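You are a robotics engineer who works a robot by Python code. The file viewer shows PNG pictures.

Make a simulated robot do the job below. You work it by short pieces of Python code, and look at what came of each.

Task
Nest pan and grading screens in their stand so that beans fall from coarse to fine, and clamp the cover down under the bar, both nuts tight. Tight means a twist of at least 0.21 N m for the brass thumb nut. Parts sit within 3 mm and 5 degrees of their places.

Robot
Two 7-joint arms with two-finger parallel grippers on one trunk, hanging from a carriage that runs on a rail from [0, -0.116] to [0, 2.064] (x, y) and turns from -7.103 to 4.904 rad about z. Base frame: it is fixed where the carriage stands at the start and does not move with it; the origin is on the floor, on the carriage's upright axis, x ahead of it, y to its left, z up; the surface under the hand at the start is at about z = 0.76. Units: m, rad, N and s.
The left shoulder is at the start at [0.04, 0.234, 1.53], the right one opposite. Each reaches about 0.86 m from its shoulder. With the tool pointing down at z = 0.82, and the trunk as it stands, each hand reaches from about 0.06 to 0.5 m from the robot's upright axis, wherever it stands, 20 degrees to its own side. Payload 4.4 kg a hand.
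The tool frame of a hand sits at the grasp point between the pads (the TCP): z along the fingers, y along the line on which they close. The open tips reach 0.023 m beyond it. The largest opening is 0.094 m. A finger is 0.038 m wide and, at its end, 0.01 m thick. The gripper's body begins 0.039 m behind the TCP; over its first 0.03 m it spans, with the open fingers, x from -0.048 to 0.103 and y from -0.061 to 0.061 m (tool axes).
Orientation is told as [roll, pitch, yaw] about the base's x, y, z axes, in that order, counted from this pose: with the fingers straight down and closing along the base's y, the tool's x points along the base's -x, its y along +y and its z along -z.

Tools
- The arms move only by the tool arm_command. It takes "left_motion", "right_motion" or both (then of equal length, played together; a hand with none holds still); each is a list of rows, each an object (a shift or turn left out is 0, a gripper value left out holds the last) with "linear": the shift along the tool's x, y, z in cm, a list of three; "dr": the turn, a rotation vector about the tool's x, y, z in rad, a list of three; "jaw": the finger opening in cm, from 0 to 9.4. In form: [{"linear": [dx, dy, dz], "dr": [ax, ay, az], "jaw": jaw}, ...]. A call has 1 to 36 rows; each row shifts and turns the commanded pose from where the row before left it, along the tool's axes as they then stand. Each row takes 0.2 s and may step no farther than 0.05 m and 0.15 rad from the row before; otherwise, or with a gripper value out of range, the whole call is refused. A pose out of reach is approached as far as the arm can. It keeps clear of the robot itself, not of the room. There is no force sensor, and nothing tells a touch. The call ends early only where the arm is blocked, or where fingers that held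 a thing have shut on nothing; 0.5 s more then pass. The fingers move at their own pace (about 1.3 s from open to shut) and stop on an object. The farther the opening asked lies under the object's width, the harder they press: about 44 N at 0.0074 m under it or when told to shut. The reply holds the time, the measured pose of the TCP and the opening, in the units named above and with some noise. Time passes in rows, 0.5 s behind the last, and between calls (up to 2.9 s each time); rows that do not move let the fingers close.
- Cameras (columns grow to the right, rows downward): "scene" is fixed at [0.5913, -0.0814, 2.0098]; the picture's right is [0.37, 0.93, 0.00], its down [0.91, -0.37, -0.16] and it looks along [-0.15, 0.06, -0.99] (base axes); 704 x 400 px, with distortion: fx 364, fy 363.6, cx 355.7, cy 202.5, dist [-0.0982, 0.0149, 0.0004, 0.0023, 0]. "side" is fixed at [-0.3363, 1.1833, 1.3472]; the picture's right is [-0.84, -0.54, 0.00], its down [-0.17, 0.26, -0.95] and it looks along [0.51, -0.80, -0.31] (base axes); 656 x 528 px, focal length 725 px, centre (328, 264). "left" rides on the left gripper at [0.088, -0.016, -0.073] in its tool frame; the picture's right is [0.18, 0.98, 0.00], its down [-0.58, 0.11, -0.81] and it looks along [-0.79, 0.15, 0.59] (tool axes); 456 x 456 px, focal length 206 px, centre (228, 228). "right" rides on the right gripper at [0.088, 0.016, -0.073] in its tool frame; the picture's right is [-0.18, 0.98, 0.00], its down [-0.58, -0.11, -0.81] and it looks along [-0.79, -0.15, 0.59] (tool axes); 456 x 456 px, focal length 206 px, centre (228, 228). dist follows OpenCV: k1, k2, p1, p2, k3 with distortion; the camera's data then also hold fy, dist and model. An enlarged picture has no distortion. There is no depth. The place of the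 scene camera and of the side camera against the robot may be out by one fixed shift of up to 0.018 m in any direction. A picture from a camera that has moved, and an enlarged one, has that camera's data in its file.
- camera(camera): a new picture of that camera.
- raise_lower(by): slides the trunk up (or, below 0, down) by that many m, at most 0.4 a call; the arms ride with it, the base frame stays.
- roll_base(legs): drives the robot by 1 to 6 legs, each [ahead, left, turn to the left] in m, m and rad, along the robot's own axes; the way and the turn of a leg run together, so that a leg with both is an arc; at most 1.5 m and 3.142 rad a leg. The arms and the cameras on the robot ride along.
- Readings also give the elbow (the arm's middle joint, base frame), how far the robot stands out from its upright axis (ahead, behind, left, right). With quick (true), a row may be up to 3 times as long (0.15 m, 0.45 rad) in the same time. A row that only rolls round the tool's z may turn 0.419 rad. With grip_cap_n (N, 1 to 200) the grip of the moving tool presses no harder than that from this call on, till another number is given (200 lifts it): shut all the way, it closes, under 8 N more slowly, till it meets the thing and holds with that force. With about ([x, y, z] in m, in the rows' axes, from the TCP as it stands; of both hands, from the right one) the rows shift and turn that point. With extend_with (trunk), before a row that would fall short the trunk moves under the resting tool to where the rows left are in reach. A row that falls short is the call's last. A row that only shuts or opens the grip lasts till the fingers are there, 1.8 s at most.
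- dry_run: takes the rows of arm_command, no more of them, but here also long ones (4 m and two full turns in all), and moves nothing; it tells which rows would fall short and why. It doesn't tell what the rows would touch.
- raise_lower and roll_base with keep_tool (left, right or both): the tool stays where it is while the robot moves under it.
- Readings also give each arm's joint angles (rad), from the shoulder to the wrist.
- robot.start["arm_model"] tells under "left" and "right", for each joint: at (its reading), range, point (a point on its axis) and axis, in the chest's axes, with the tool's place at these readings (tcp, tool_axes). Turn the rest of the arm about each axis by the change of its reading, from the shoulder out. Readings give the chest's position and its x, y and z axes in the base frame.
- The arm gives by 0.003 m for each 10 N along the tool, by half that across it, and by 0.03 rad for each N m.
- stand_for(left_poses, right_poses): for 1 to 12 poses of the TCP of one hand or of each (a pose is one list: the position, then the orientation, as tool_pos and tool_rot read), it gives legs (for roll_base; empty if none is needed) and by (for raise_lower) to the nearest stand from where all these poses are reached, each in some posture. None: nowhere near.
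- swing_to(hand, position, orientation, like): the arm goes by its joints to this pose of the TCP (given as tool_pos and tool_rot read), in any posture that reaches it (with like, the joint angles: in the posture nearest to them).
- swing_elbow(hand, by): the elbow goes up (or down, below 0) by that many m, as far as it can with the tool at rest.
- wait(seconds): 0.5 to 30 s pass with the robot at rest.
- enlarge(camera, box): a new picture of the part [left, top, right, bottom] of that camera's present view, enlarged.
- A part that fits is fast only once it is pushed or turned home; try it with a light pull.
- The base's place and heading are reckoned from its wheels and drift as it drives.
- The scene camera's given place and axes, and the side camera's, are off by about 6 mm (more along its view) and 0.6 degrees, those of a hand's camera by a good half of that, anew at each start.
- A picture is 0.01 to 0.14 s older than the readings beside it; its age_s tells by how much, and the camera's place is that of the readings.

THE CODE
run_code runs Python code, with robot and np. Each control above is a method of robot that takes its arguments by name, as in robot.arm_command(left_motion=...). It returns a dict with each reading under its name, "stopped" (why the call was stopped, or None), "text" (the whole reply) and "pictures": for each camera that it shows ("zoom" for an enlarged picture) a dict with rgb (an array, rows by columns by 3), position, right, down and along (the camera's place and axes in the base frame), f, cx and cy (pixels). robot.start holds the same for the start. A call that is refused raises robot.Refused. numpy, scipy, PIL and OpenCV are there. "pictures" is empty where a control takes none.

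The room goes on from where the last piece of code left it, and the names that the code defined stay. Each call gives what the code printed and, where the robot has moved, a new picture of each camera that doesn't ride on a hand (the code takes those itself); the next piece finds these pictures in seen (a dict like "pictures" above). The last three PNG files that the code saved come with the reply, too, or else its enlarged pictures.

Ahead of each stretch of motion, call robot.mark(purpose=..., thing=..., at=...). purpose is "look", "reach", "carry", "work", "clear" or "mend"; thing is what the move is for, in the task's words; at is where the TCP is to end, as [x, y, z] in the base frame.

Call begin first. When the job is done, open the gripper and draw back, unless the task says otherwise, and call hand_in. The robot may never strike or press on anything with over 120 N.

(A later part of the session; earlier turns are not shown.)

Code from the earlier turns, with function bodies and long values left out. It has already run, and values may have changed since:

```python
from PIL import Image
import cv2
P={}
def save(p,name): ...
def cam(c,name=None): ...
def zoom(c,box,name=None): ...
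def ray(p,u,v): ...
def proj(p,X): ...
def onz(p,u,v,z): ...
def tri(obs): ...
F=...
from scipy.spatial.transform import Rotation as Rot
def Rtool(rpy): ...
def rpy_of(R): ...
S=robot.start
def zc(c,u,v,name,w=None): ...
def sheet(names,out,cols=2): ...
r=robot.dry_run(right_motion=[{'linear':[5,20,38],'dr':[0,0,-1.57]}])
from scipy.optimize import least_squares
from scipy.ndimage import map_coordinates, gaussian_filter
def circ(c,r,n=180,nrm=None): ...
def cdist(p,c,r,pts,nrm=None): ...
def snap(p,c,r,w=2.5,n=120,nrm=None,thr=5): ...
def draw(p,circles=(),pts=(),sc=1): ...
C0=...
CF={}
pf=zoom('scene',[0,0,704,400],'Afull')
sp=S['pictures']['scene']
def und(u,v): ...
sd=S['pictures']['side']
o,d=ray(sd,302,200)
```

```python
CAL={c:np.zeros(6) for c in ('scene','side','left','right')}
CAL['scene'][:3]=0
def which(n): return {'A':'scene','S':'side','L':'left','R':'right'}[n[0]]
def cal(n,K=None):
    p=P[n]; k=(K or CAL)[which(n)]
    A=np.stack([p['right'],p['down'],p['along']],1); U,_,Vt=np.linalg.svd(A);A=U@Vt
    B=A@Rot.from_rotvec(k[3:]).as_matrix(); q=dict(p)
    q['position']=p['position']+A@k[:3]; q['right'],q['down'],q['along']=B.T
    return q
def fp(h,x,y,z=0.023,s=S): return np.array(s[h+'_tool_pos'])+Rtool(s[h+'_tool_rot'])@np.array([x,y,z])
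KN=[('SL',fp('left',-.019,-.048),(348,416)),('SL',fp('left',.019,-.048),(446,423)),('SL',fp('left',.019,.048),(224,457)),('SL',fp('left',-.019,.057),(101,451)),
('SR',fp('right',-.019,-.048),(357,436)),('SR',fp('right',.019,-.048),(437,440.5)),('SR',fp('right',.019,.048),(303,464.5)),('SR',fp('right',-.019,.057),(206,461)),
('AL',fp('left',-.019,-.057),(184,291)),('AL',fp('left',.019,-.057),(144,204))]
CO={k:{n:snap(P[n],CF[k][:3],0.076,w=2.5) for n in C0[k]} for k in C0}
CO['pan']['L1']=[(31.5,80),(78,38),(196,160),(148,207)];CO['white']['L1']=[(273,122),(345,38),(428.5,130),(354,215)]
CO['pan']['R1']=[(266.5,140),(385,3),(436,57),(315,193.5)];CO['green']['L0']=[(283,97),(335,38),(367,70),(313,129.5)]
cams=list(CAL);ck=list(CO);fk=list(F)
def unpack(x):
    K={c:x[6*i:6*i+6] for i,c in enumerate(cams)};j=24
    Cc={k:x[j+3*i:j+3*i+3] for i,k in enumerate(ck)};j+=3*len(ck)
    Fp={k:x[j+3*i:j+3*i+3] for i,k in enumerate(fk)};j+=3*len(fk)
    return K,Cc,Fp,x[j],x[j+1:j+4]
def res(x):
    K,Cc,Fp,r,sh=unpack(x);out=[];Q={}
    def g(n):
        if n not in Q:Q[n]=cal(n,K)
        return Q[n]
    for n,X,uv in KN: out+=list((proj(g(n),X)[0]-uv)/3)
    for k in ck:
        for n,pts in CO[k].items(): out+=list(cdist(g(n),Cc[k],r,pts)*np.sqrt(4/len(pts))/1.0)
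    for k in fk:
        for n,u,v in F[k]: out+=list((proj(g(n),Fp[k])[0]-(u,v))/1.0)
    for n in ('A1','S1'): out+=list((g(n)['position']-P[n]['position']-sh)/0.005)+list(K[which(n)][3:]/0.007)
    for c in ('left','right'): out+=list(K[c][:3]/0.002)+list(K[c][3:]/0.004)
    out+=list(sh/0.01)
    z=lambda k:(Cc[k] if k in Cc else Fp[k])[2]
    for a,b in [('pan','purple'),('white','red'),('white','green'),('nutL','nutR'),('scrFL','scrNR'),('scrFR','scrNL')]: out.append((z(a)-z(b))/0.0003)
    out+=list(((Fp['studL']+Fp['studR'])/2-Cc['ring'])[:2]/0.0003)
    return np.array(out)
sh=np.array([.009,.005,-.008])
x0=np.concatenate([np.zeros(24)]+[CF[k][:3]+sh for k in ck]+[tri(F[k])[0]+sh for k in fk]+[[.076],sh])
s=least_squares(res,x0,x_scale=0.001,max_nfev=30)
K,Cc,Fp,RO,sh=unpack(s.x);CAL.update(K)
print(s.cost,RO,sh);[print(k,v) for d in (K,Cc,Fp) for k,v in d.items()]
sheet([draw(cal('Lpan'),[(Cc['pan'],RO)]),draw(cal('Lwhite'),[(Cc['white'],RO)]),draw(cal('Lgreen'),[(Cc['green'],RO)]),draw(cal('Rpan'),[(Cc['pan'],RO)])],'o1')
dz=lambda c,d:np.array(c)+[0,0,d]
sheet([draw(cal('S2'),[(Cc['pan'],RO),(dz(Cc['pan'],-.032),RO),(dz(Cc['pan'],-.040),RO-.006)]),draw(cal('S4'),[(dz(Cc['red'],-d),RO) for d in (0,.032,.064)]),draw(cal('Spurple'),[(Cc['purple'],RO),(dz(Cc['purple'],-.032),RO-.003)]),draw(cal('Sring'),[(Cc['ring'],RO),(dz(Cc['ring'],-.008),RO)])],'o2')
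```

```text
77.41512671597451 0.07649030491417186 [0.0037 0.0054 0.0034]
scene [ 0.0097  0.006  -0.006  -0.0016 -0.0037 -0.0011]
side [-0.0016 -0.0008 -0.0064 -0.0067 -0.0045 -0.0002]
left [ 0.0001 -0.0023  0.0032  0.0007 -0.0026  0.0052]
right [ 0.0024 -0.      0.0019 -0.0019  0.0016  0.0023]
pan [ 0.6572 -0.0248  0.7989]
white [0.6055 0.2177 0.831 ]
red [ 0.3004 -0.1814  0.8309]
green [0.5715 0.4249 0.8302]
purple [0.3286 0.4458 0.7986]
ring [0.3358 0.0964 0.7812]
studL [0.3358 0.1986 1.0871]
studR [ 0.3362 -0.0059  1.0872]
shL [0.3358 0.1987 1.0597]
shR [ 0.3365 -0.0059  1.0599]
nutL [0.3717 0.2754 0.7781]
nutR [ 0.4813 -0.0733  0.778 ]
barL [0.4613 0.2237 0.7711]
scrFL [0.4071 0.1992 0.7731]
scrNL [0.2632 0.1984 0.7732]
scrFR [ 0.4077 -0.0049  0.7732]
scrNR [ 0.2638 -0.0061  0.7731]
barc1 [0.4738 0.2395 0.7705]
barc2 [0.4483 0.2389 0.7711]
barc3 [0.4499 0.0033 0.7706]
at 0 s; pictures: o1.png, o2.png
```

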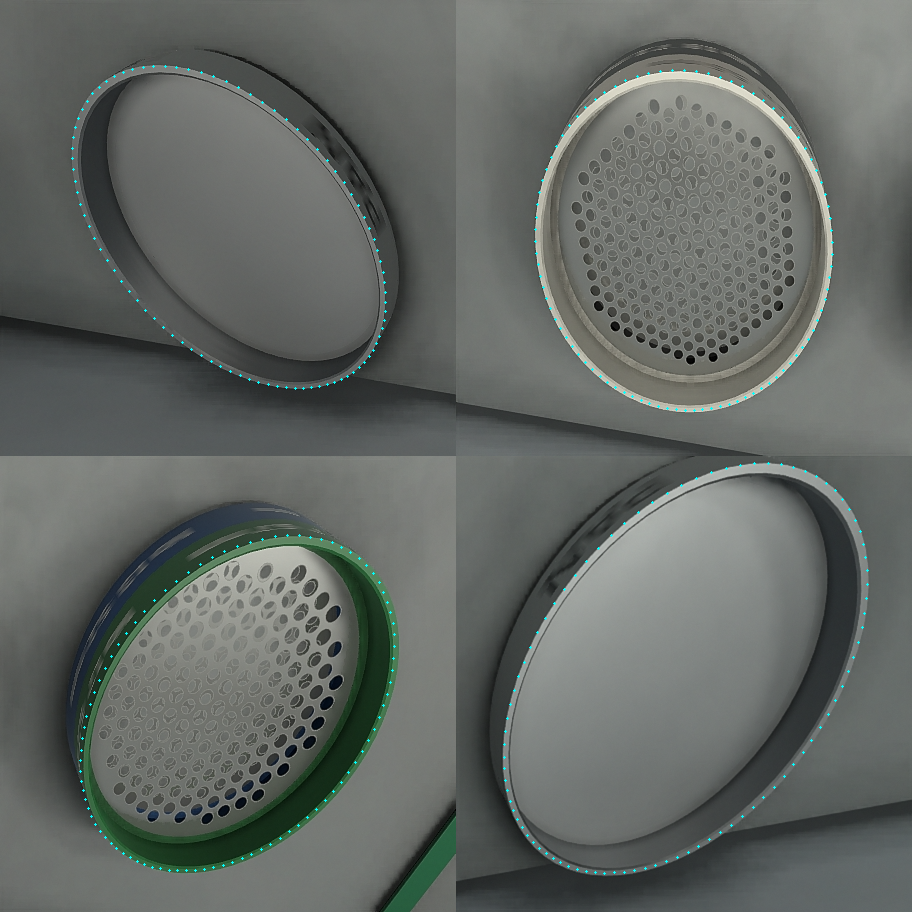

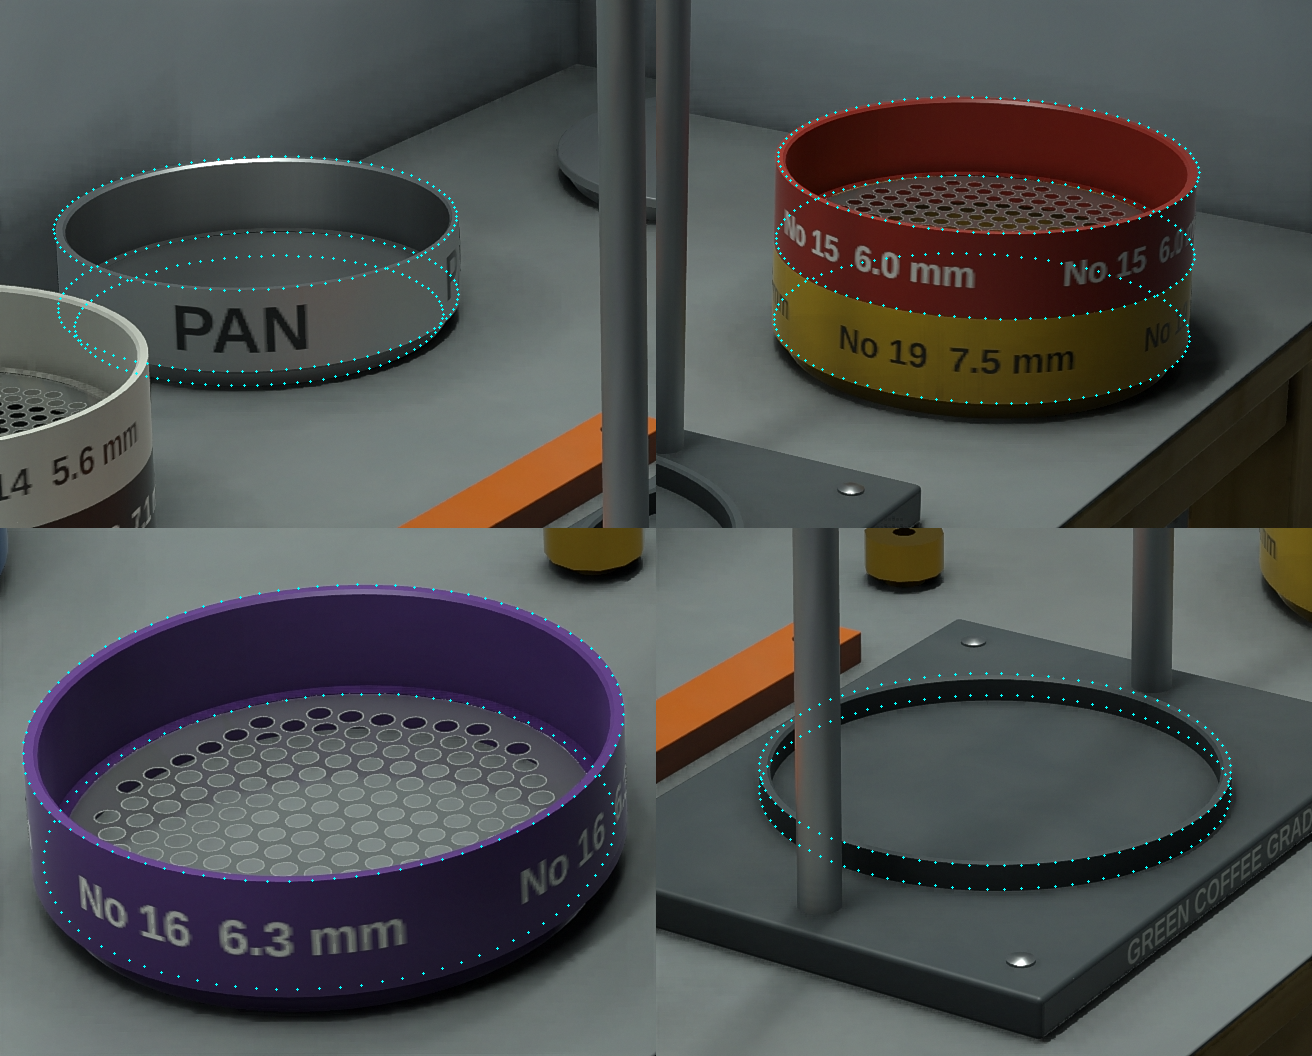

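```python
AM=S['arm_model']; ST=dict(S); LOG=[dict(S)]
def fk_(h,q,chest):
    m=AM[h];R=np.eye(3);t=np.zeros(3);pts=[];axs=[]
    for i in range(7):
        p=np.array(m['point'][i]);a=np.array(m['axis'][i]);a=a/np.linalg.norm(a)
        pts.append(R@p+t+chest);axs.append(R@a)
        Ri=Rot.from_rotvec(a*(q[i]-m['at'][i])).as_matrix();t=R@(p-Ri@p)+t;R=R@Ri
    return R@np.array(m['tcp'])+t+chest,R@np.array(m['tool_axes']).T,np.array(pts),np.array(axs)
def ik_(h,q,chest,pos,R):
    q=np.array(q,float);lo,hi=np.array(AM[h]['range']).T
    for it in range(40):
        p,Rc,pts,axs=fk_(h,q,chest);e=np.r_[pos-p,Rot.from_matrix(R@Rc.T).as_rotvec()]
        if np.abs(e).max()<1e-4:break
        J=np.r_[np.cross(axs,p-pts).T,axs.T];w=np.ones(7)
        for _ in range(3):
            Jw=J*w;dq=Jw.T@np.linalg.solve(Jw@Jw.T+1e-4*np.eye(6),e)
            bad=((q+dq>hi-.01)|(q+dq<lo+.01))&(w>0)
            if not bad.any():break
            w[bad]=0
        q=np.clip(q+dq*min(1,.2/max(1e-9,np.abs(dq).max())),lo,hi)
    return q,np.abs(e).max()
def yawR(y): return Rtool([0,0,y])
def segd(a,b,c,d,n=15):
    A=a+np.linspace(0,1,n)[:,None]*(b-a);u=d-c;t=np.clip((A-c)@u/(u@u),0,1);return np.linalg.norm(A-c-t[:,None]*u,axis=1).min()
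def path(p0,R0_,wps,v=0.04,w=0.13,acc=3,blend=0.04,n=None,vend=None):
    # wps: list of (pos,R or None); rounded corners, eased speed. Returns list of (pos,R)
    ps=[np.array(p0,float)];Rs=[R0_]
    for p,R in wps: ps.append(np.array(p,float));Rs.append(Rs[-1] if R is None else R)
    rv=[np.zeros(3)]
    for i in range(1,len(Rs)): rv.append(rv[-1]+Rot.from_matrix(Rs[i]@Rs[i-1].T).as_rotvec())
    Y=np.c_[np.array(ps),np.array(rv)];D=[Y[0]]
    for i in range(1,len(Y)-1):
        a,b,c=Y[i-1],Y[i],Y[i+1];la=np.linalg.norm((b-a)[:3])+1e-9;lc=np.linalg.norm((c-b)[:3])+1e-9
        A=b+(a-b)*min(blend/la,.5);Cq=b+(c-b)*min(blend/lc,.5)
        D+=list(np.linspace(D[-1],A,30)[1:]);D+=[(1-t)**2*A+2*t*(1-t)*b+t*t*Cq for t in np.linspace(0,1,20)[1:]]
    D+=list(np.linspace(D[-1],Y[-1],30)[1:]);D=np.array(D);d=np.diff(D,axis=0)
    c=np.r_[0,np.cumsum(np.maximum(np.linalg.norm(d[:,:3],axis=1)/v,np.linalg.norm(d[:,3:],axis=1)/w)+1e-12)]
    def prof(N): k=np.arange(N);return np.minimum(1,np.minimum((k+1)/(acc+1),(N-k)/((vend or acc)+1)))
    N=1
    while prof(N).sum()<c[-1]:N+=1
    if n: N=max(N,n)
    s=np.cumsum(prof(N));s*=c[-1]/s[-1]
    Z=np.stack([np.interp(s,c,D[:,k]) for k in range(6)],1)
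    err=Rot.from_matrix(Rs[-1]@(Rot.from_rotvec(Z[-1,3:]).as_matrix()@R0_).T).as_rotvec()
    return [(z[:3],Rot.from_rotvec(err*si/s[-1]).as_matrix()@Rot.from_rotvec(z[3:]).as_matrix()@R0_) for z,si in zip(Z,s)]
def torows(p0,R,poses,jaw=None):
    rows=[]
    for p,Rn in poses:
        rows.append({'linear':[float(a) for a in R.T@(p-p0)*100],'dr':[float(a) for a in Rot.from_matrix(R.T@Rn).as_rotvec()]});p0,R=p,Rn
    if jaw is not None:
        for i,j in (jaw.items() if isinstance(jaw,dict) else [(0,jaw)]): rows[min(i,len(rows)-1)]['jaw']=float(j)
    return rows
POSTS=[Fp['studL'].copy(),Fp['studR'].copy()]
def sim(h,poses,q=None,chest=None,verbose=True):
    q=np.array(ST[h+'_joint angles'] if q is None else q);chest=np.array(ST['chest position'] if chest is None else chest)
    o=[]
    for p,R in poses:
        q,e=ik_(h,q,chest,p,R);_,_,pts,_=fk_(h,q,chest)
        dp=[min(segd(a,b,P_,dz(P_,-.32)) for P_ in POSTS) for a,b in ((pts[1],pts[3]),(pts[3],pts[5]),(pts[5],p),(p+R@[0,0,-.1],p+R@[.09,0,-.073]))]
        o.append(np.r_[e,dp,pts[3]])
    o=np.array(o)
    if verbose: print(h,len(poses),'rows err %.4f'%o[:,0].max(),'post dist up/fore/hand/cam',o[:,1:5].min(0).round(3),'elbow min',o[:,5:].min(0).round(3),'end',o[-1,5:].round(3),'q',q.round(2))
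    return q
def cur(h): return np.array(ST[h+'_tool_pos']),Rtool(ST[h+'_tool_rot'])
RG=0.0737
def grasp(h,c,ang,depth=0.025):
    # ang: direction from the centre to the pinch
    return np.array([c[0]+RG*np.cos(ang),c[1]+RG*np.sin(ang),c[2]-depth+0.023]),yawR(ang+np.pi/2 if h=='left' else ang-np.pi/2)
ch=np.array([0,0,1.30])
g,Rg=grasp('right',Cc['pan'],np.radians(200));p0,Rc=cur('right');p0=dz(p0,-.23)
qr=sim('right',path(p0,Rc,[(dz(g,.07),Rg),(g,None)]),chest=ch)
gs,Rs=grasp('right',dz(Cc['ring'],.032),np.radians(190))
for cy,cz in [(0,1.55),(.12,1.55),(.12,1.45)]:
    sim('right',path(g+[0,cy,cz-1.3+.05],Rg,[([g[0],g[1]+cy,1.15],None),([gs[0],gs[1],1.15],Rs),(gs,None)]),q=qr,chest=np.array([0,cy,cz]))
g,Rg=grasp('left',Cc['green'],np.radians(180));p0,Rc=cur('left');p0=dz(p0,-.23)
ql=sim('left',path(p0,Rc,[(dz(g,.07),Rg),(g,None),(dz(g,.06),None),([.41,.575,.88],None),([.41,.575,.797],None)]),chest=ch)
r=robot.camera(camera='left');print(r['text'],r.keys(),r['pictures']['left']['position'])
```

```text
right 19 rows err 0.0001 post dist up/fore/hand/cam [0.197 0.159 0.256 0.256] elbow min [ 0.273 -0.27   1.007] end [ 0.31  -0.202  1.041] q [ 0.75 -0.03 -0.77  0.78  0.48 -1.4  -1.37]
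right 21 rows err 0.0001 post dist up/fore/hand/cam [0.245 0.102 0.084 0.057] elbow min [ 0.146 -0.236  1.191] end [ 0.153 -0.107  1.215] q [ 0.3  -0.27 -1.28  0.47  0.29 -0.83 -0.66]
right 21 rows err 0.0000 post dist up/fore/hand/cam [0.222 0.108 0.107 0.057] elbow min [ 0.11  -0.21   1.183] end [ 0.122 -0.123  1.183] q [ 0.19  0.1  -1.16  0.97  0.26 -0.97 -0.74]
right 23 rows err 0.0000 post dist up/fore/hand/cam [0.143 0.085 0.108 0.057] elbow min [ 0.199 -0.242  1.121] end [ 0.199 -0.201  1.121] q [ 0.45  0.32 -1.59  1.47  0.48 -1.19 -0.34]
left 23 rows err 0.0001 post dist up/fore/hand/cam [0.227 0.151 0.192 0.105] elbow min [0.125 0.435 1.089] end [0.138 0.56  1.14 ] q [ 0.46  1.12 -0.99  1.23  1.3  -1.01 -1.51]
taken dict_keys(['stopped', 'text', 'taken', 'pictures']) [0.4374 0.2083 1.2972]
at 0 s; pictures: none, as the robot has not moved
```

```python
CMD={h:(np.array(S[h+'_tool_pos']),yawR(0)) for h in ('left','right')}
def upd(r,show=('left','right')):
    ST.update({k:v for k,v in r.items() if k not in('pictures',)});LOG.append(dict(ST))
    print('t',r.get('time_s'),'stopped',r['stopped'],'chest',r.get('chest position'),'base',r.get('robot x, y, heading'))
    for h in show: print(' ',h,r[h+'_tool_pos'],r[h+'_tool_rot'],'jaw',r[h+'_grip_width'],'elbow',r[h+'_elbow'],'q',r[h+'_joint angles'],'| off cmd mm',((np.array(r[h+'_tool_pos'])-CMD[h][0])*1000).round(1))
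    return r
def trunk(by,**kw):
    r=robot.raise_lower(by=by,**kw)
    for h in CMD:
        if kw.get('keep_tool') not in (h,'both'): CMD[h]=(dz(CMD[h][0],by),CMD[h][1])
    return upd(r)
def plan(h,wps,**kw): return path(*CMD[h],wps,**kw)
def go(moves,**kw):
    # moves: {hand:(poses,jaw)}
    n=max(len(m[0]) for m in moves.values());a={}
    for h,(poses,jaw) in moves.items():
        poses=list(poses)+[poses[-1]]*(n-len(poses));a[h+'_motion']=torows(*CMD[h],poses,jaw)
    r=robot.arm_command(**a,**kw)
    for h,(poses,jaw) in moves.items(): CMD[h]=poses[-1]
    if r['stopped']: print(r['text'])
    return upd(r,list(moves))
def mark(p,t,at): robot.mark(purpose=p,thing=t,at=[float(a) for a in at])
g,Rg=grasp('left',Cc['green'],np.pi)
mark('reach','grading screen No 17',g)
r=trunk(-0.23);print(r['text'])
ps=plan('left',[(dz(g,.075),Rg),(dz(g,.045),None)]);sim('left',ps)
r=go({'left':(ps,3.0)});print(r['text'],r['pictures'].keys())
cam('left','Lg1');zc('side',122,340,'Sg1',160)
sheet([draw(cal('Lg1'),[(Cc['green'],RO),(Cc['white'],RO)],sc=2)],'o1',1)
```

```text
t 3.4 stopped None chest [0.0001, 0.0006, 1.3] base [0.0003, -0.0025, -0.004]
  left [0.5261, 0.2261, 0.9952] [0.0, 0.0, -0.001] jaw 0.0941 elbow [0.2837, 0.4304, 1.0879] q [0.784, 0.613, -0.826, 1.714, 0.967, -1.834, 0.777] | off cmd mm [ 0.4 -0.2  2.3]
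  right [0.5802, -0.2315, 0.9511] [-0.001, 0.002, 0.001] jaw 0.094 elbow [0.2706, -0.2708, 1.0093] q [0.59, 0.108, -0.152, 1.426, 0.19, -1.993, 0.147] | off cmd mm [ 0.8 -0.5 -0. ]
time_s: 3.4
left_tool_pos: [0.5261, 0.2261, 0.9952]
left_tool_rot: [0.0, 0.0, -0.001]
left_grip_width: 0.0941
left_joint angles: [0.784, 0.613, -0.826, 1.714, 0.967, -1.834, 0.777]
left_elbow: [0.2837, 0.4304, 1.0879]
right_tool_pos: [0.5802, -0.2315, 0.9511]
right_tool_rot: [-0.001, 0.002, 0.001]
right_grip_width: 0.094
right_joint angles: [0.59, 0.108, -0.152, 1.426, 0.19, -1.993, 0.147]
right_elbow: [0.2706, -0.2708, 1.0093]
trunk travel left (down, up): [-0.437, 0.333]
robot x, y, heading: [0.0003, -0.0025, -0.004]
stands out: [0.628, 0.094, 0.515, 0.329]
chest position: [0.0001, 0.0006, 1.3]
chest axes: [[1.0, 0.0, 0.0001], [0.0, 1.0, 0.0], [-0.0001, 0.0, 1.0]]
left 16 rows err 0.0001 post dist up/fore/hand/cam [0.227 0.151 0.192 0.105] elbow min [0.201 0.435 1.089] end [0.201 0.527 1.128] q [ 0.68  0.96 -1.    1.47  1.12 -1.32 -1.15]
t 7.1 stopped None chest [-0.0, 0.0006, 1.3003] base [0.0003, -0.0025, -0.004]
  left [0.5, 0.4237, 0.8747] [-0.003, -0.001, -1.568] jaw 0.0304 elbow [0.2036, 0.5261, 1.135] q [0.707, 0.969, -1.042, 1.466, 1.138, -1.314, -1.14] | off cmd mm [ 2.2 -1.2  1.5]
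time_s: 7.1
left_tool_pos: [0.5, 0.4237, 0.8747]
left_tool_rot: [-0.003, -0.001, -1.568]
left_grip_width: 0.0304
left_joint angles: [0.707, 0.969, -1.042, 1.466, 1.138, -1.314, -1.14]
left_elbow: [0.2036, 0.5261, 1.135]
right_tool_pos: [0.5794, -0.2314, 0.9508]
right_tool_rot: [-0.001, 0.002, 0.001]
right_grip_width: 0.094
right_joint angles: [0.588, 0.108, -0.152, 1.426, 0.19, -1.993, 0.147]
right_elbow: [0.2732, -0.2676, 1.0069]
left joints allow a turn about the tool's z of: [1.92, -5.585]
trunk travel left (down, up): [-0.437, 0.333]
robot x, y, heading: [0.0003, -0.0025, -0.004]
stands out: [0.628, 0.094, 0.605, 0.329]
chest position: [-0.0, 0.0006, 1.3003]
chest axes: [[1.0, 0.0, 0.0], [0.0, 1.0, 0.0], [0.0, 0.0, 1.0]] dict_keys([])
at 7 s; pictures: scene, side, Lg1.png, Sg1.png, o1.png
```

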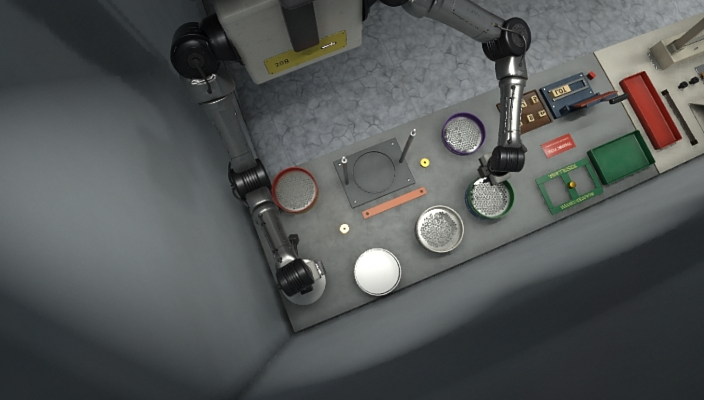

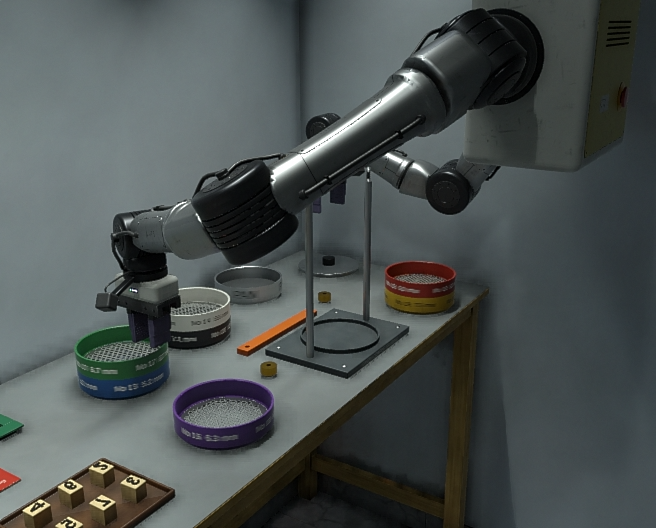

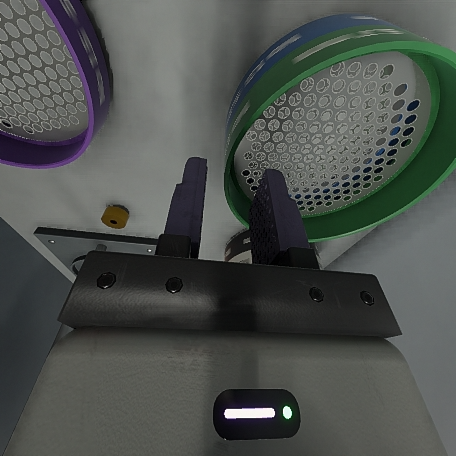

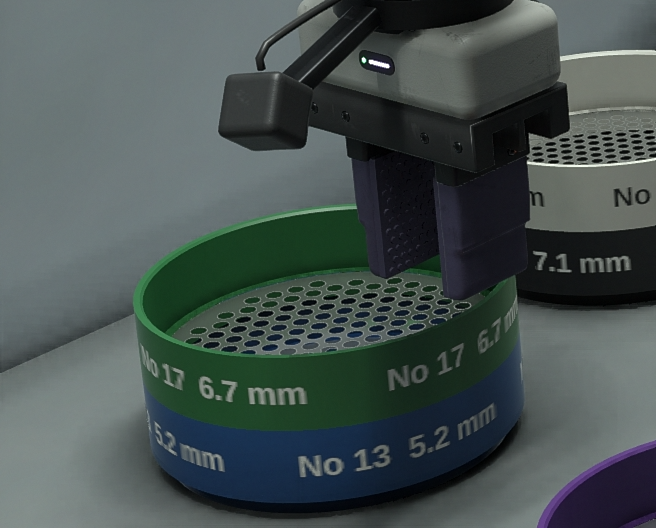

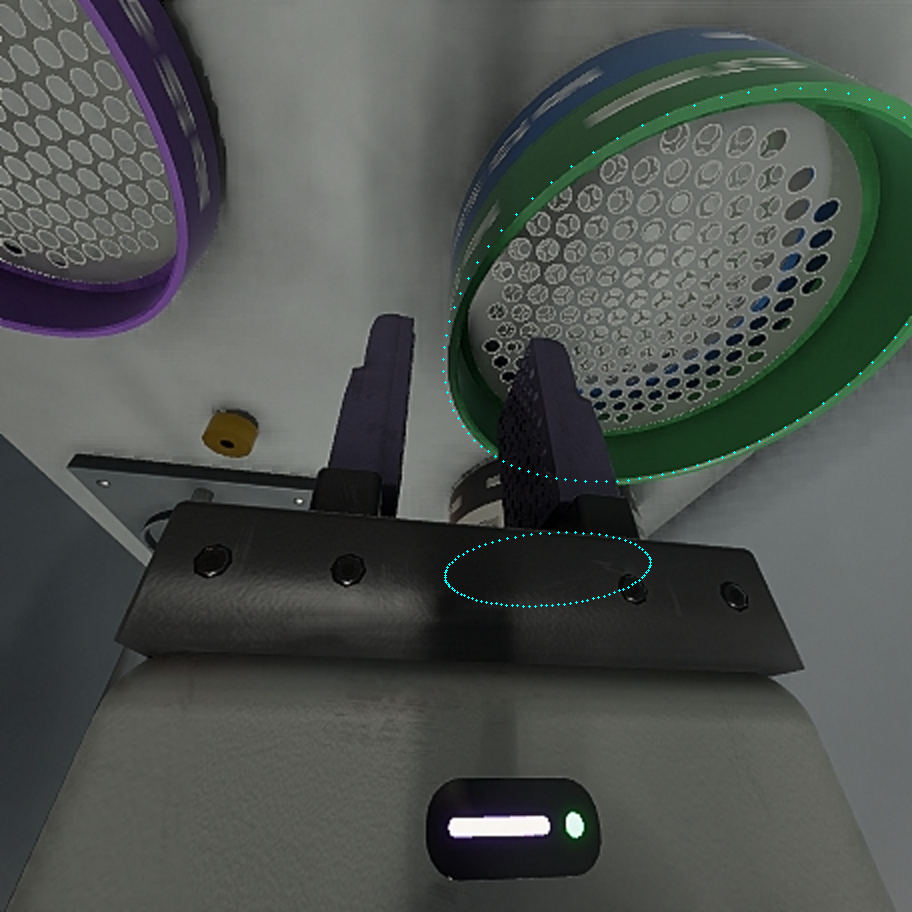

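```python
RO=0.0763;RI=0.0732
def fitrim(p,c0,free=(0,1,2),nrm0=(0,0),radii=None,ws=(4,2,1.5),search=0.004,mask=None,show=True):
    radii=radii or [(RO,0),(RI,0)]
    x=np.r_[c0,nrm0].astype(float);free=list(free)
    im=gaussian_filter(p['rgb'].astype(float),(.8,.8,0));gy,gx=np.gradient(im,axis=(0,1));G=np.sqrt(np.sqrt((gx**2+gy**2).sum(-1)))
    cen=lambda x,d:x[:3]+Rot.from_rotvec([x[3],x[4],0]).apply([0,0,d])
    def score(x):
        q=np.concatenate([proj(p,circ(cen(x,d),r,150,x[3:])) for r,d in radii])
        if mask is not None:q=q[mask(q)]
        return map_coordinates(G,[q[:,1]-.5,q[:,0]-.5],order=1,cval=np.median(G)).mean()
    if search:
        gs=np.arange(-search,search+1e-6,.0007);zs=np.arange(-.003,.0031,.001) if 2 in free else [0]
        x=max((x+[a,b,c,0,0] for a in gs for b in gs for c in zs),key=score)
    for w in ws[1:] if search else ws:
        ob=[snap(p,cen(x,d),r,w=w,n=200,nrm=x[3:],thr=4) for r,d in radii]
        if mask is not None: ob=[o[mask(o)] for o in ob]
        def f(y):
            z=x.copy();z[free]=y
            return np.concatenate([cdist(p,cen(z,d),r,o,z[3:]) for (r,d),o in zip(radii,ob) if len(o)])
        s=least_squares(f,x[free],x_scale=.001,loss='cauchy',f_scale=.4);x[free]=s.x
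    if show:print('fit',x,'n',[len(o) for o in ob],'med',np.median(np.abs(s.fun)).round(2))
    return x
x=fitrim(cal('Lg1'),Cc['green']);print(Cc['green']);xp=fitrim(cal('Lg1'),Cc['purple'],free=(0,1));print(Cc['purple'])
fitrim(P['Lg1'],Cc['green'])
print(P['Lg1']['position'],CMD['left'][0]+CMD['left'][1]@[.088,-.016,-.073])
sheet([draw(cal('Lg1'),[(x[:3],RO),(x[:3],RI),(xp[:3],RO)],[Fp['nutL'],Fp['scrFL'],Fp['scrNL']]+[fp('left',a,b,s=ST) for a in(-.019,.019) for b in (-.0152,.0152)],sc=2)],'o1',1)
sheet([draw(cal('Sg1'),[(Cc['green'],RO)],[fp('left',a,b,s=ST) for a in(-.019,.019) for b in (-.0252,-.0152,.0152,.0252)],sc=2)],'o2',1)
```

```text
fit [0.5724 0.4265 0.8317 0.     0.    ] n [101, 131] med 0.28
[0.5715 0.4249 0.8302]
fit [0.3309 0.4468 0.7986 0.     0.    ] n [69, 64] med 0.26
[0.3286 0.4458 0.7986]
fit [0.5723 0.4278 0.8348 0.     0.    ] n [126, 121] med 0.37
[0.4819 0.5118 0.9476] [0.4818 0.5129 0.9462]
at 7 s; pictures: o1.png, o2.png
```

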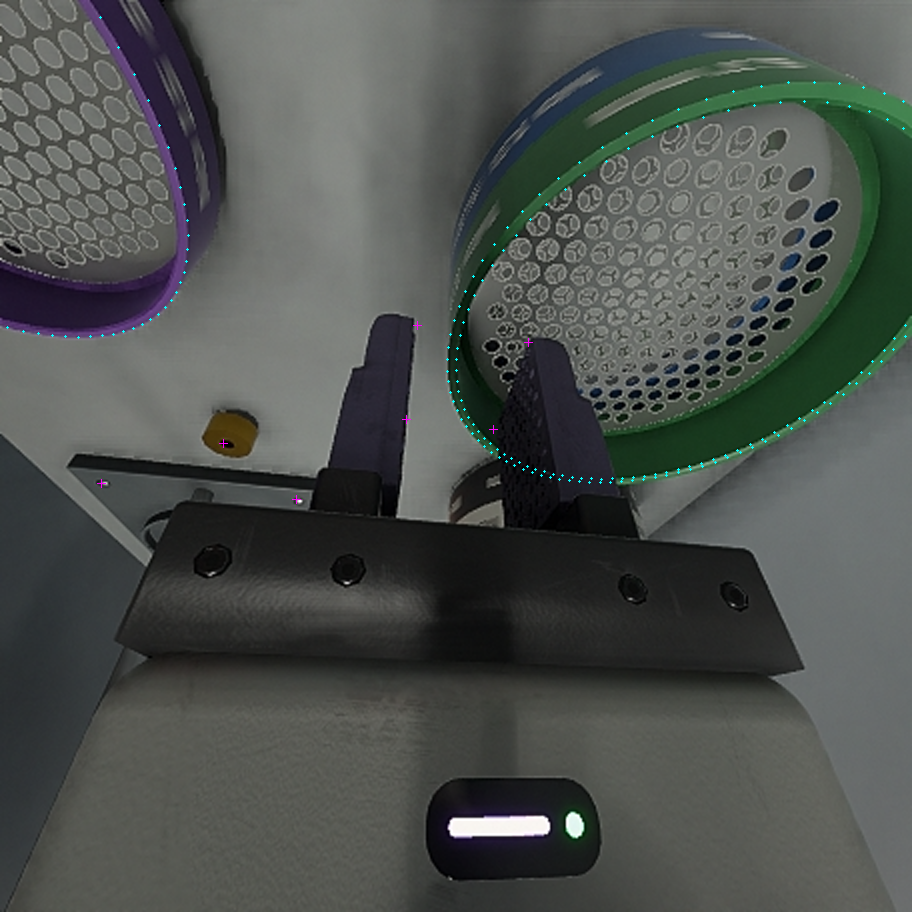

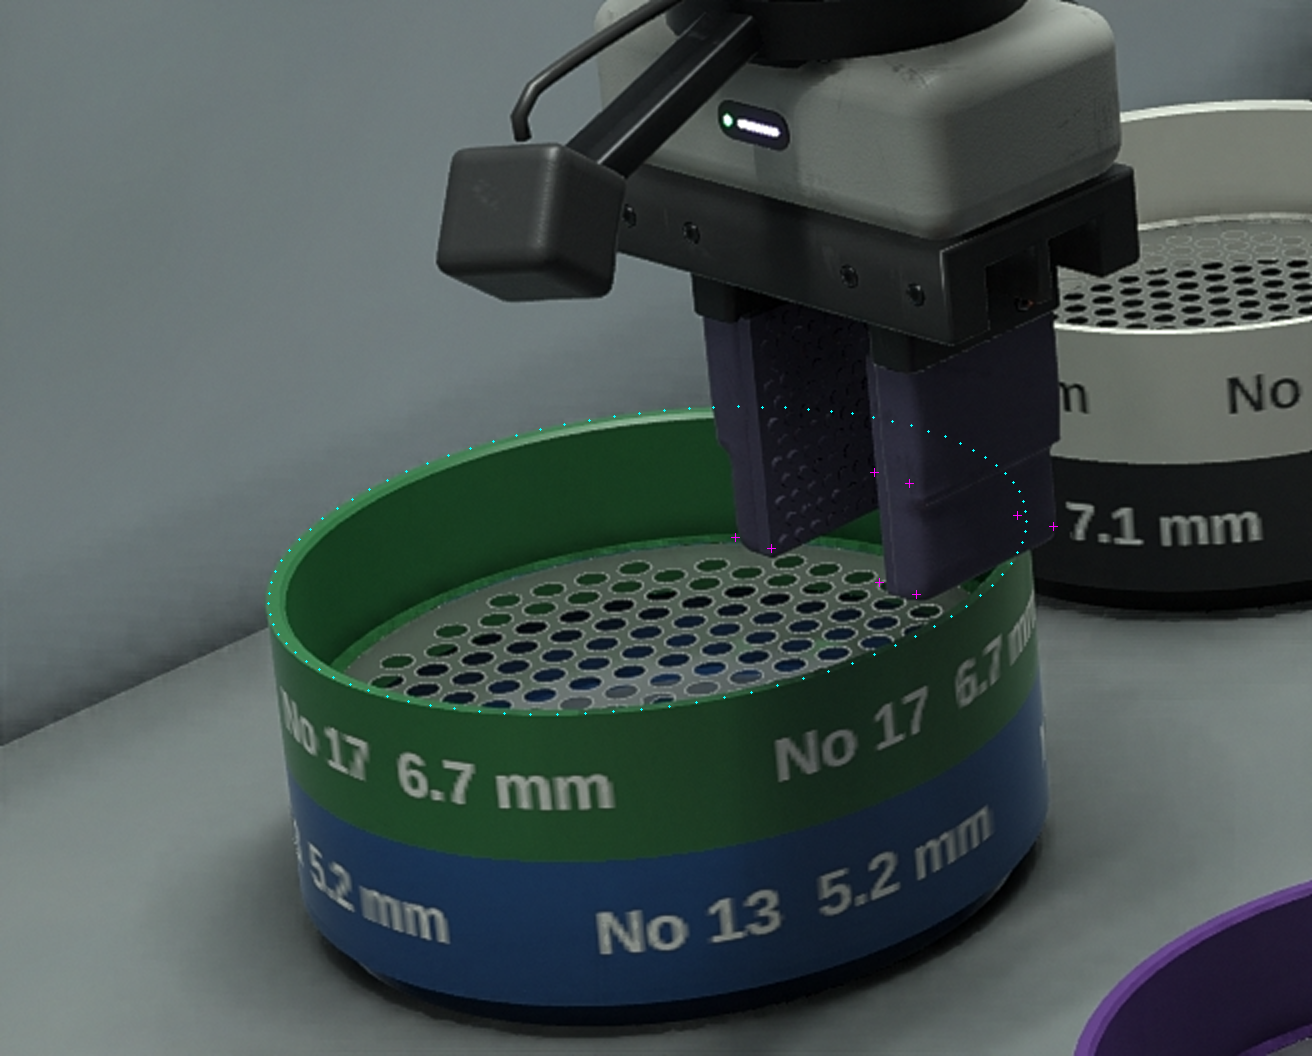

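```python
def hcam(h,name,box=None):
    # picture of a hand camera, placed by the commanded pose (less noisy than the reading)
    p=dict(cam(h) if box is None else zoom(h,box));pos,R=CMD[h];pm,Rm=cur(h)
    T=R@Rm.T
    p['position']=pos+T@(p['position']-pm)
    for k in('right','down','along'):p[k]=T@p[k]
    p['tcp']=(pos.copy(),R.copy());P[name]=p;return cal(name)
g,Rg=grasp('left',Cc['green']+[-.0005,.002,0],np.pi)
ps=plan('left',[(g,Rg)],v=.025,acc=2)
r=go({'left':(ps+ps[-1:],{len(ps):0})})
p=hcam('left','Lg2');x=fitrim(p,Cc['green'],free=(0,1,2,3,4));print(Rg.T@(x[:3]-g))
zc('side',122,350,'Sg2',130)
sheet([draw(p,[(x[:3],RO,x[3:])],sc=2)],'o1',1)
```

```text
t 9.2 stopped None chest [-0.0, 0.0006, 1.3003] base [0.0003, -0.0025, -0.004]
  left [0.4986, 0.4259, 0.8294] [-0.003, 0.001, -1.574] jaw 0.005 elbow [0.2077, 0.5136, 1.1098] q [0.667, 0.908, -1.058, 1.354, 1.108, -1.232, -1.189] | off cmd mm [ 1.3 -1.   1.2]
fit [0.5711 0.4268 0.83   0.0033 0.0029] n [55, 57] med 0.6
[-0.0001  0.0738 -0.0018]
at 9 s; pictures: scene, side, Sg2.png, o1.png
```

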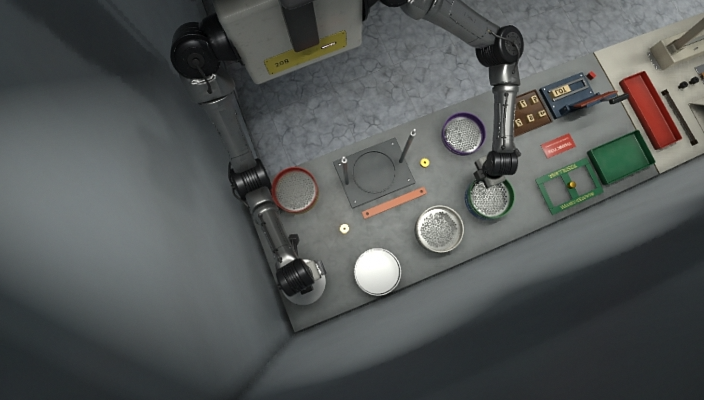

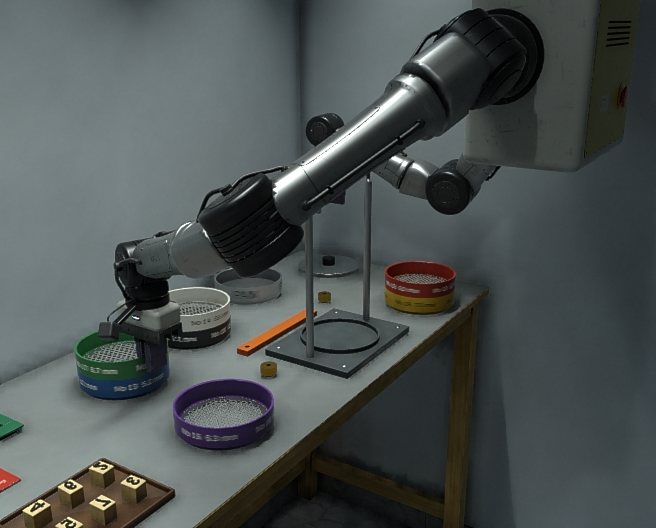

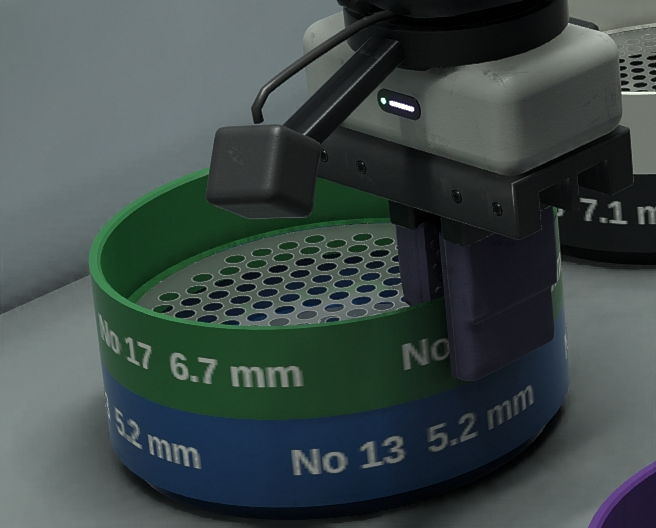

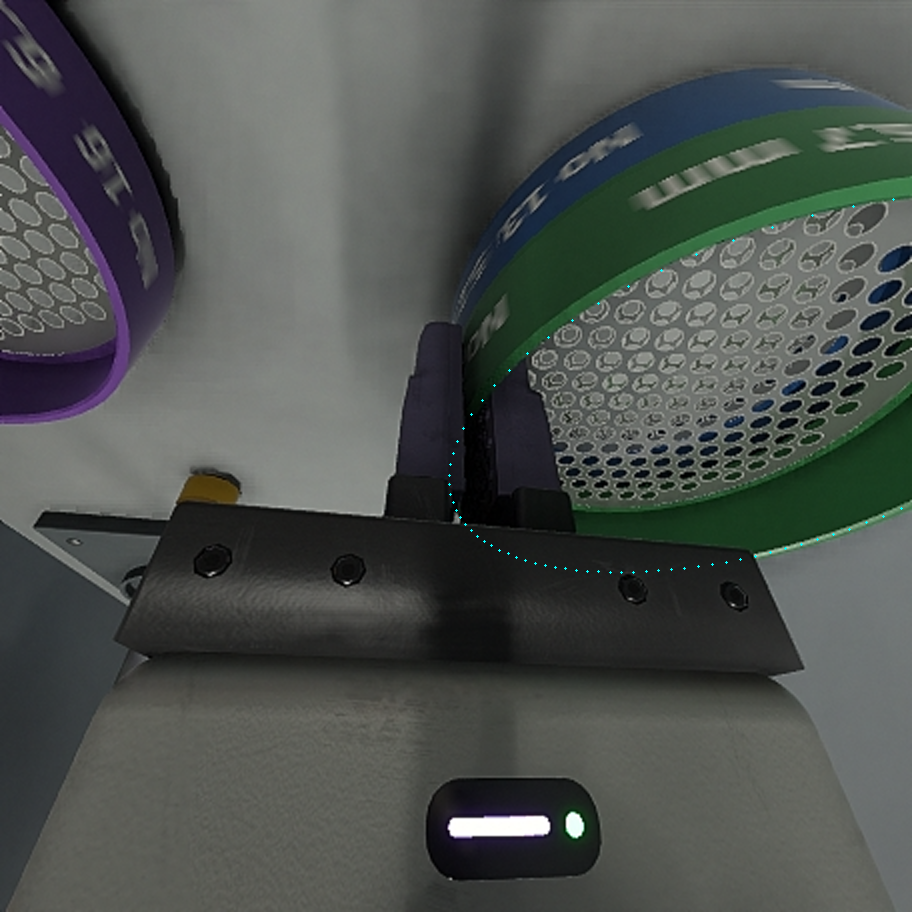

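```python
CMD['left']=(CMD['left'][0]+[.0009,-.0009,.0011],CMD['left'][1]);CMD['right']=(CMD['right'][0]+[.0002,-.0002,-.0003],CMD['right'][1])
TEMP=np.array([.483,.577,.7988]);gt,_=grasp('left',TEMP,np.pi)
mark('carry','grading screen No 17',gt)
g=CMD['left'][0]
r=go({'left':(plan('left',[(dz(g,.03),None)],v=.015,acc=2),None)})
p=hcam('left','Lg3');g,Rg=CMD['left'];x=fitrim(p,g+[.0735,0,.002],free=(0,1,2,3,4));print(Rg.T@(x[:3]-g))
zc('side',122,350,'Sg3',140);x2=fitrim(cal('Sg3'),x[:3],free=(0,1,2,3,4),radii=[(RO,0),(RI,0),(RO,-.032)])
zc('scene',520,165,'Ag3',170)
sheet([draw(p,[(x[:3],RO,x[3:])]),draw(cal('Ag3'),[(dz(TEMP,-.03),RO)]),draw(cal('Sg3'),[(x[:3],RO)])],'o1',2)
```

```text
t 10.5 stopped None chest [-0.0001, 0.0007, 1.3003] base [0.0003, -0.0025, -0.004]
  left [0.4972, 0.4265, 0.8589] [-0.003, -0.001, -1.576] jaw 0.0049 elbow [0.2014, 0.5245, 1.1249] q [0.688, 0.953, -1.04, 1.435, 1.127, -1.286, -1.164] | off cmd mm [-1.   0.5 -0.4]
fit [0.5727 0.4235 0.863  0.0069 0.0091] n [69, 46] med 0.64
[-0.0025  0.0746 -0.0036]
fit [0.5704 0.4262 0.8593 0.0012 0.0041] n [115, 89, 110] med 0.29
at 11 s; pictures: scene, side, Sg3.png, Ag3.png, o1.png
```

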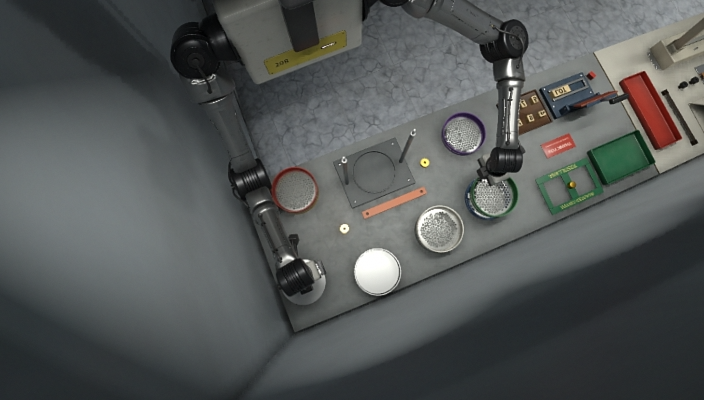

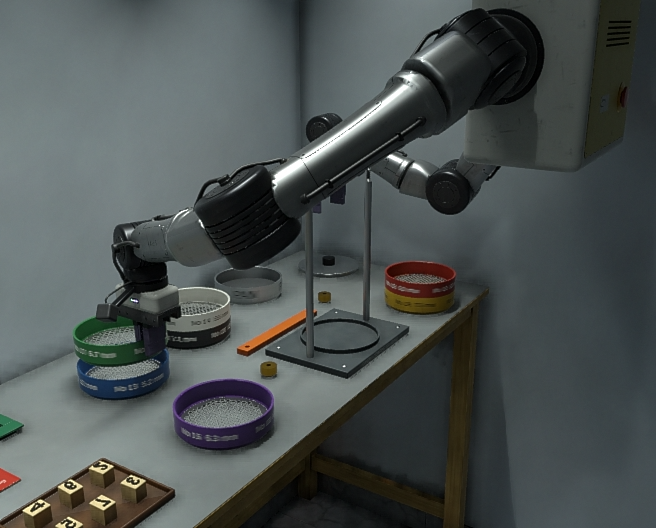

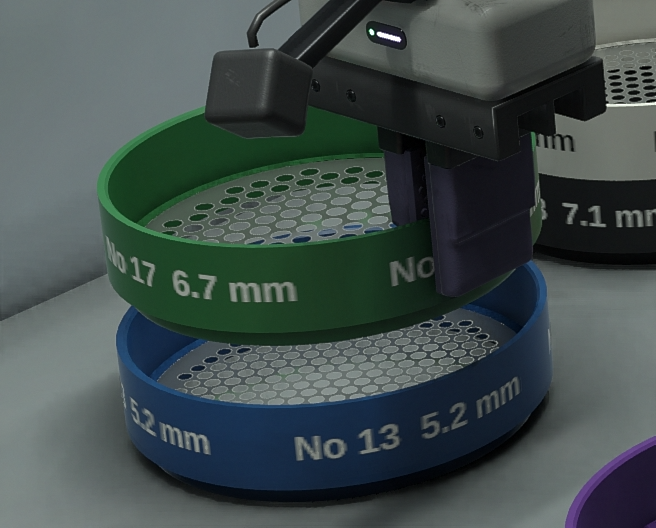

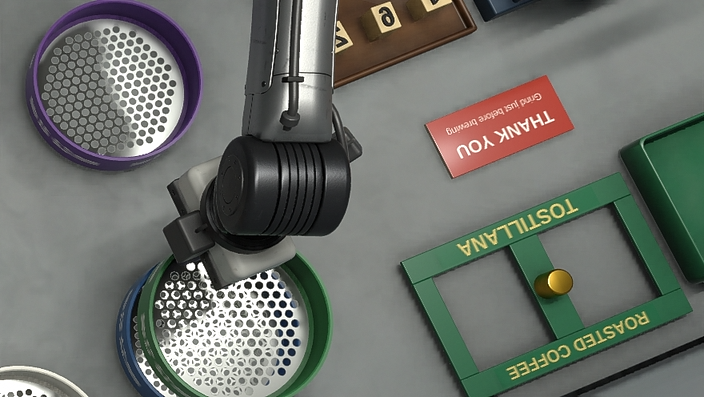

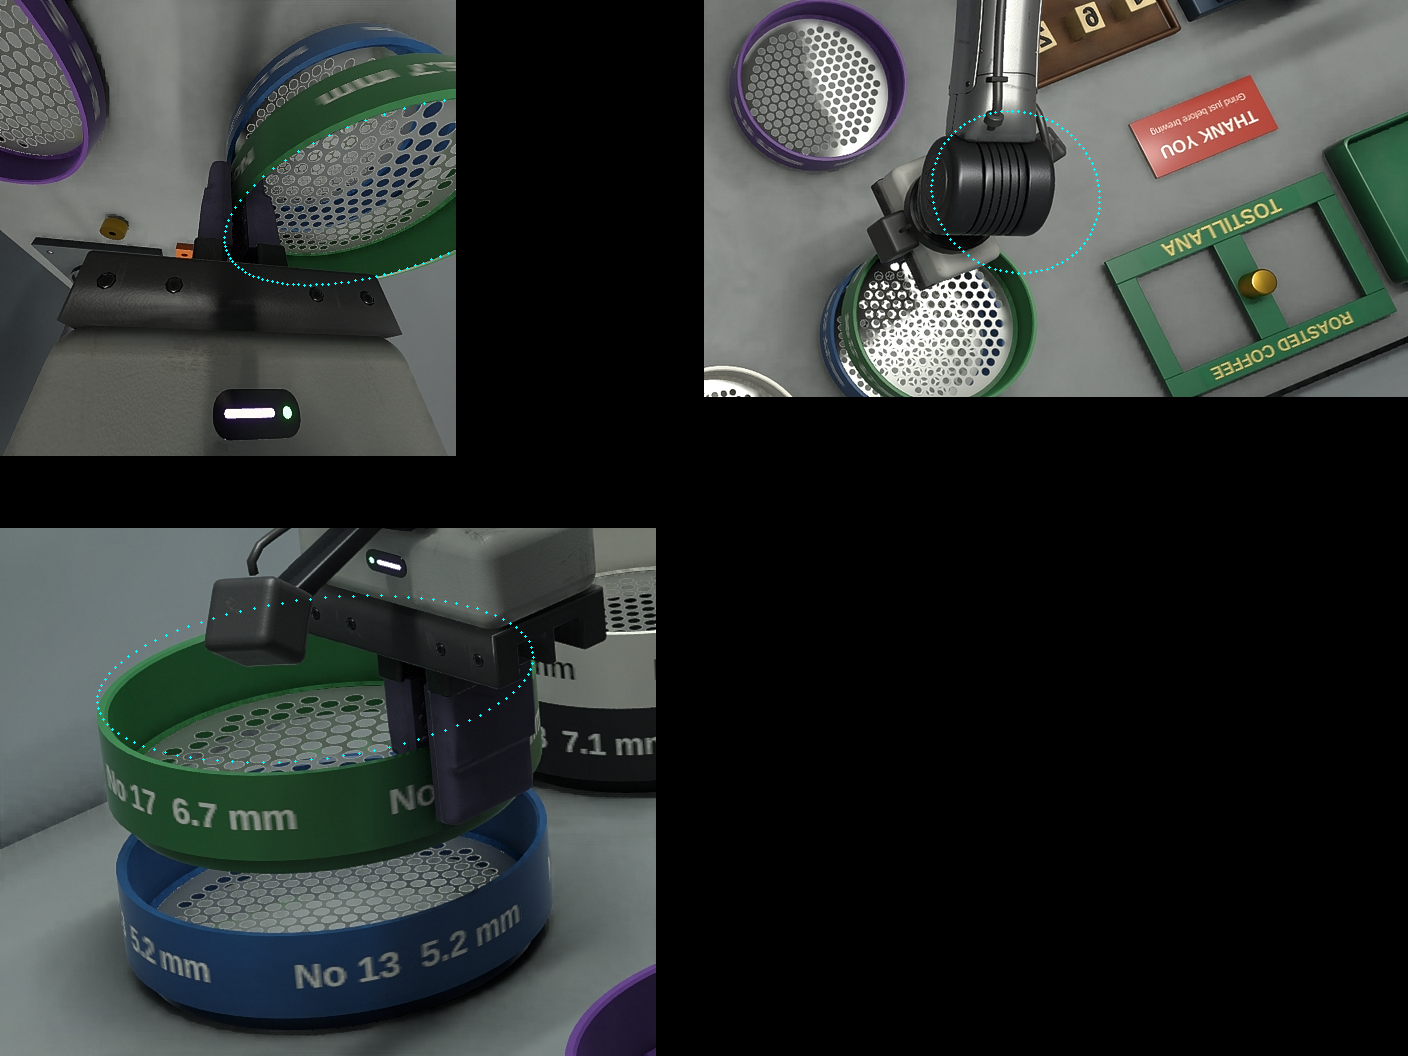

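```python
gt[2]=0.7973;g=CMD['left'][0]
ps=plan('left',[(dz(g,.006),None),([gt[0],gt[1],g[2]+.006],None),(gt,None)],v=.035,blend=.03,vend=5);sim('left',ps)
r=go({'left':(ps+ps[-1:],{len(ps):2.8})})
zc('side',50,420,'St1',170)
assert not r['stopped'] and r['left_grip_width']>.024
Cc['blue']=np.array([.5718,.4257,.7988])
gb,Rb=grasp('left',Cc['blue'],np.pi);gp,Rp=grasp('right',Cc['pan'],np.radians(195))
mark('reach','pan and grading screen No 13',gp)
pl=plan('left',[(dz(gt,.06),None),(dz(gb,.06),Rb),(dz(gb,.04),None)],blend=.025,n=16);sim('left',pl)
pr=plan('right',[(dz(gp,.075),Rp),(dz(gp,.04),None)],w=.14);sim('right',pr)
r=go({'left':(pl,None),'right':(pr,2.8)})
p=hcam('left','Lb1');xb=fitrim(p,Cc['blue']);q=hcam('right','Rp1');xp=fitrim(q,Cc['pan']);print(Cc['pan'])
sheet([draw(p,[(xb[:3],RO),(xb[:3],RI)],sc=2),draw(q,[(xp[:3],RO),(xp[:3],RI)],sc=2)],'o1',2)
```

```text
left 11 rows err 0.0001 post dist up/fore/hand/cam [0.31  0.27  0.281 0.281] elbow min [0.127 0.528 1.129] end [0.139 0.562 1.144] q [ 0.48  1.13 -1.02  1.23  1.31 -0.99 -1.51]
t 13.4 stopped None chest [-0.0, 0.0006, 1.3003] base [0.0003, -0.0025, -0.004]
  left [0.4093, 0.5763, 0.7973] [0.0, 0.005, -1.577] jaw 0.0276 elbow [0.1357, 0.5577, 1.1414] q [0.464, 1.122, -1.002, 1.236, 1.299, -1.0, -1.515] | off cmd mm [ 0.  -0.7  0. ]
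left 16 rows err 0.0001 post dist up/fore/hand/cam [0.301 0.265 0.279 0.279] elbow min [0.128 0.516 1.113] end [0.205 0.516 1.113] q [ 0.66  0.92 -1.03  1.38  1.1  -1.26 -1.18]
right 17 rows err 0.0000 post dist up/fore/hand/cam [0.208 0.162 0.253 0.253] elbow min [ 0.273 -0.27   1.007] end [ 0.308 -0.212  1.038] q [ 0.73 -0.   -0.75  0.95  0.47 -1.54 -1.25]
t 17.3 stopped None chest [-0.0001, 0.0006, 1.3005] base [0.0003, -0.0025, -0.004]
  left [0.4963, 0.4233, 0.8361] [0.0, 0.005, -1.577] jaw 0.0276 elbow [0.2041, 0.5128, 1.1119] q [0.661, 0.916, -1.042, 1.381, 1.1, -1.251, -1.178] | off cmd mm [-1.8 -2.4 -0.7]
  right [0.5844, -0.0458, 0.8367] [0.002, 0.004, 1.834] jaw 0.0275 elbow [0.3094, -0.2144, 1.0395] q [0.735, -0.002, -0.754, 0.948, 0.473, -1.538, -1.243] | off cmd mm [-1.6 -1.9 -0.2]
fit [0.5732 0.4284 0.8002 0.     0.    ] n [107, 123] med 0.26
fit [ 0.658  -0.0288  0.8025  0.      0.    ] n [94, 119] med 0.28
[ 0.6572 -0.0248  0.7989]
at 17 s; pictures: scene, side, St1.png, o1.png
```

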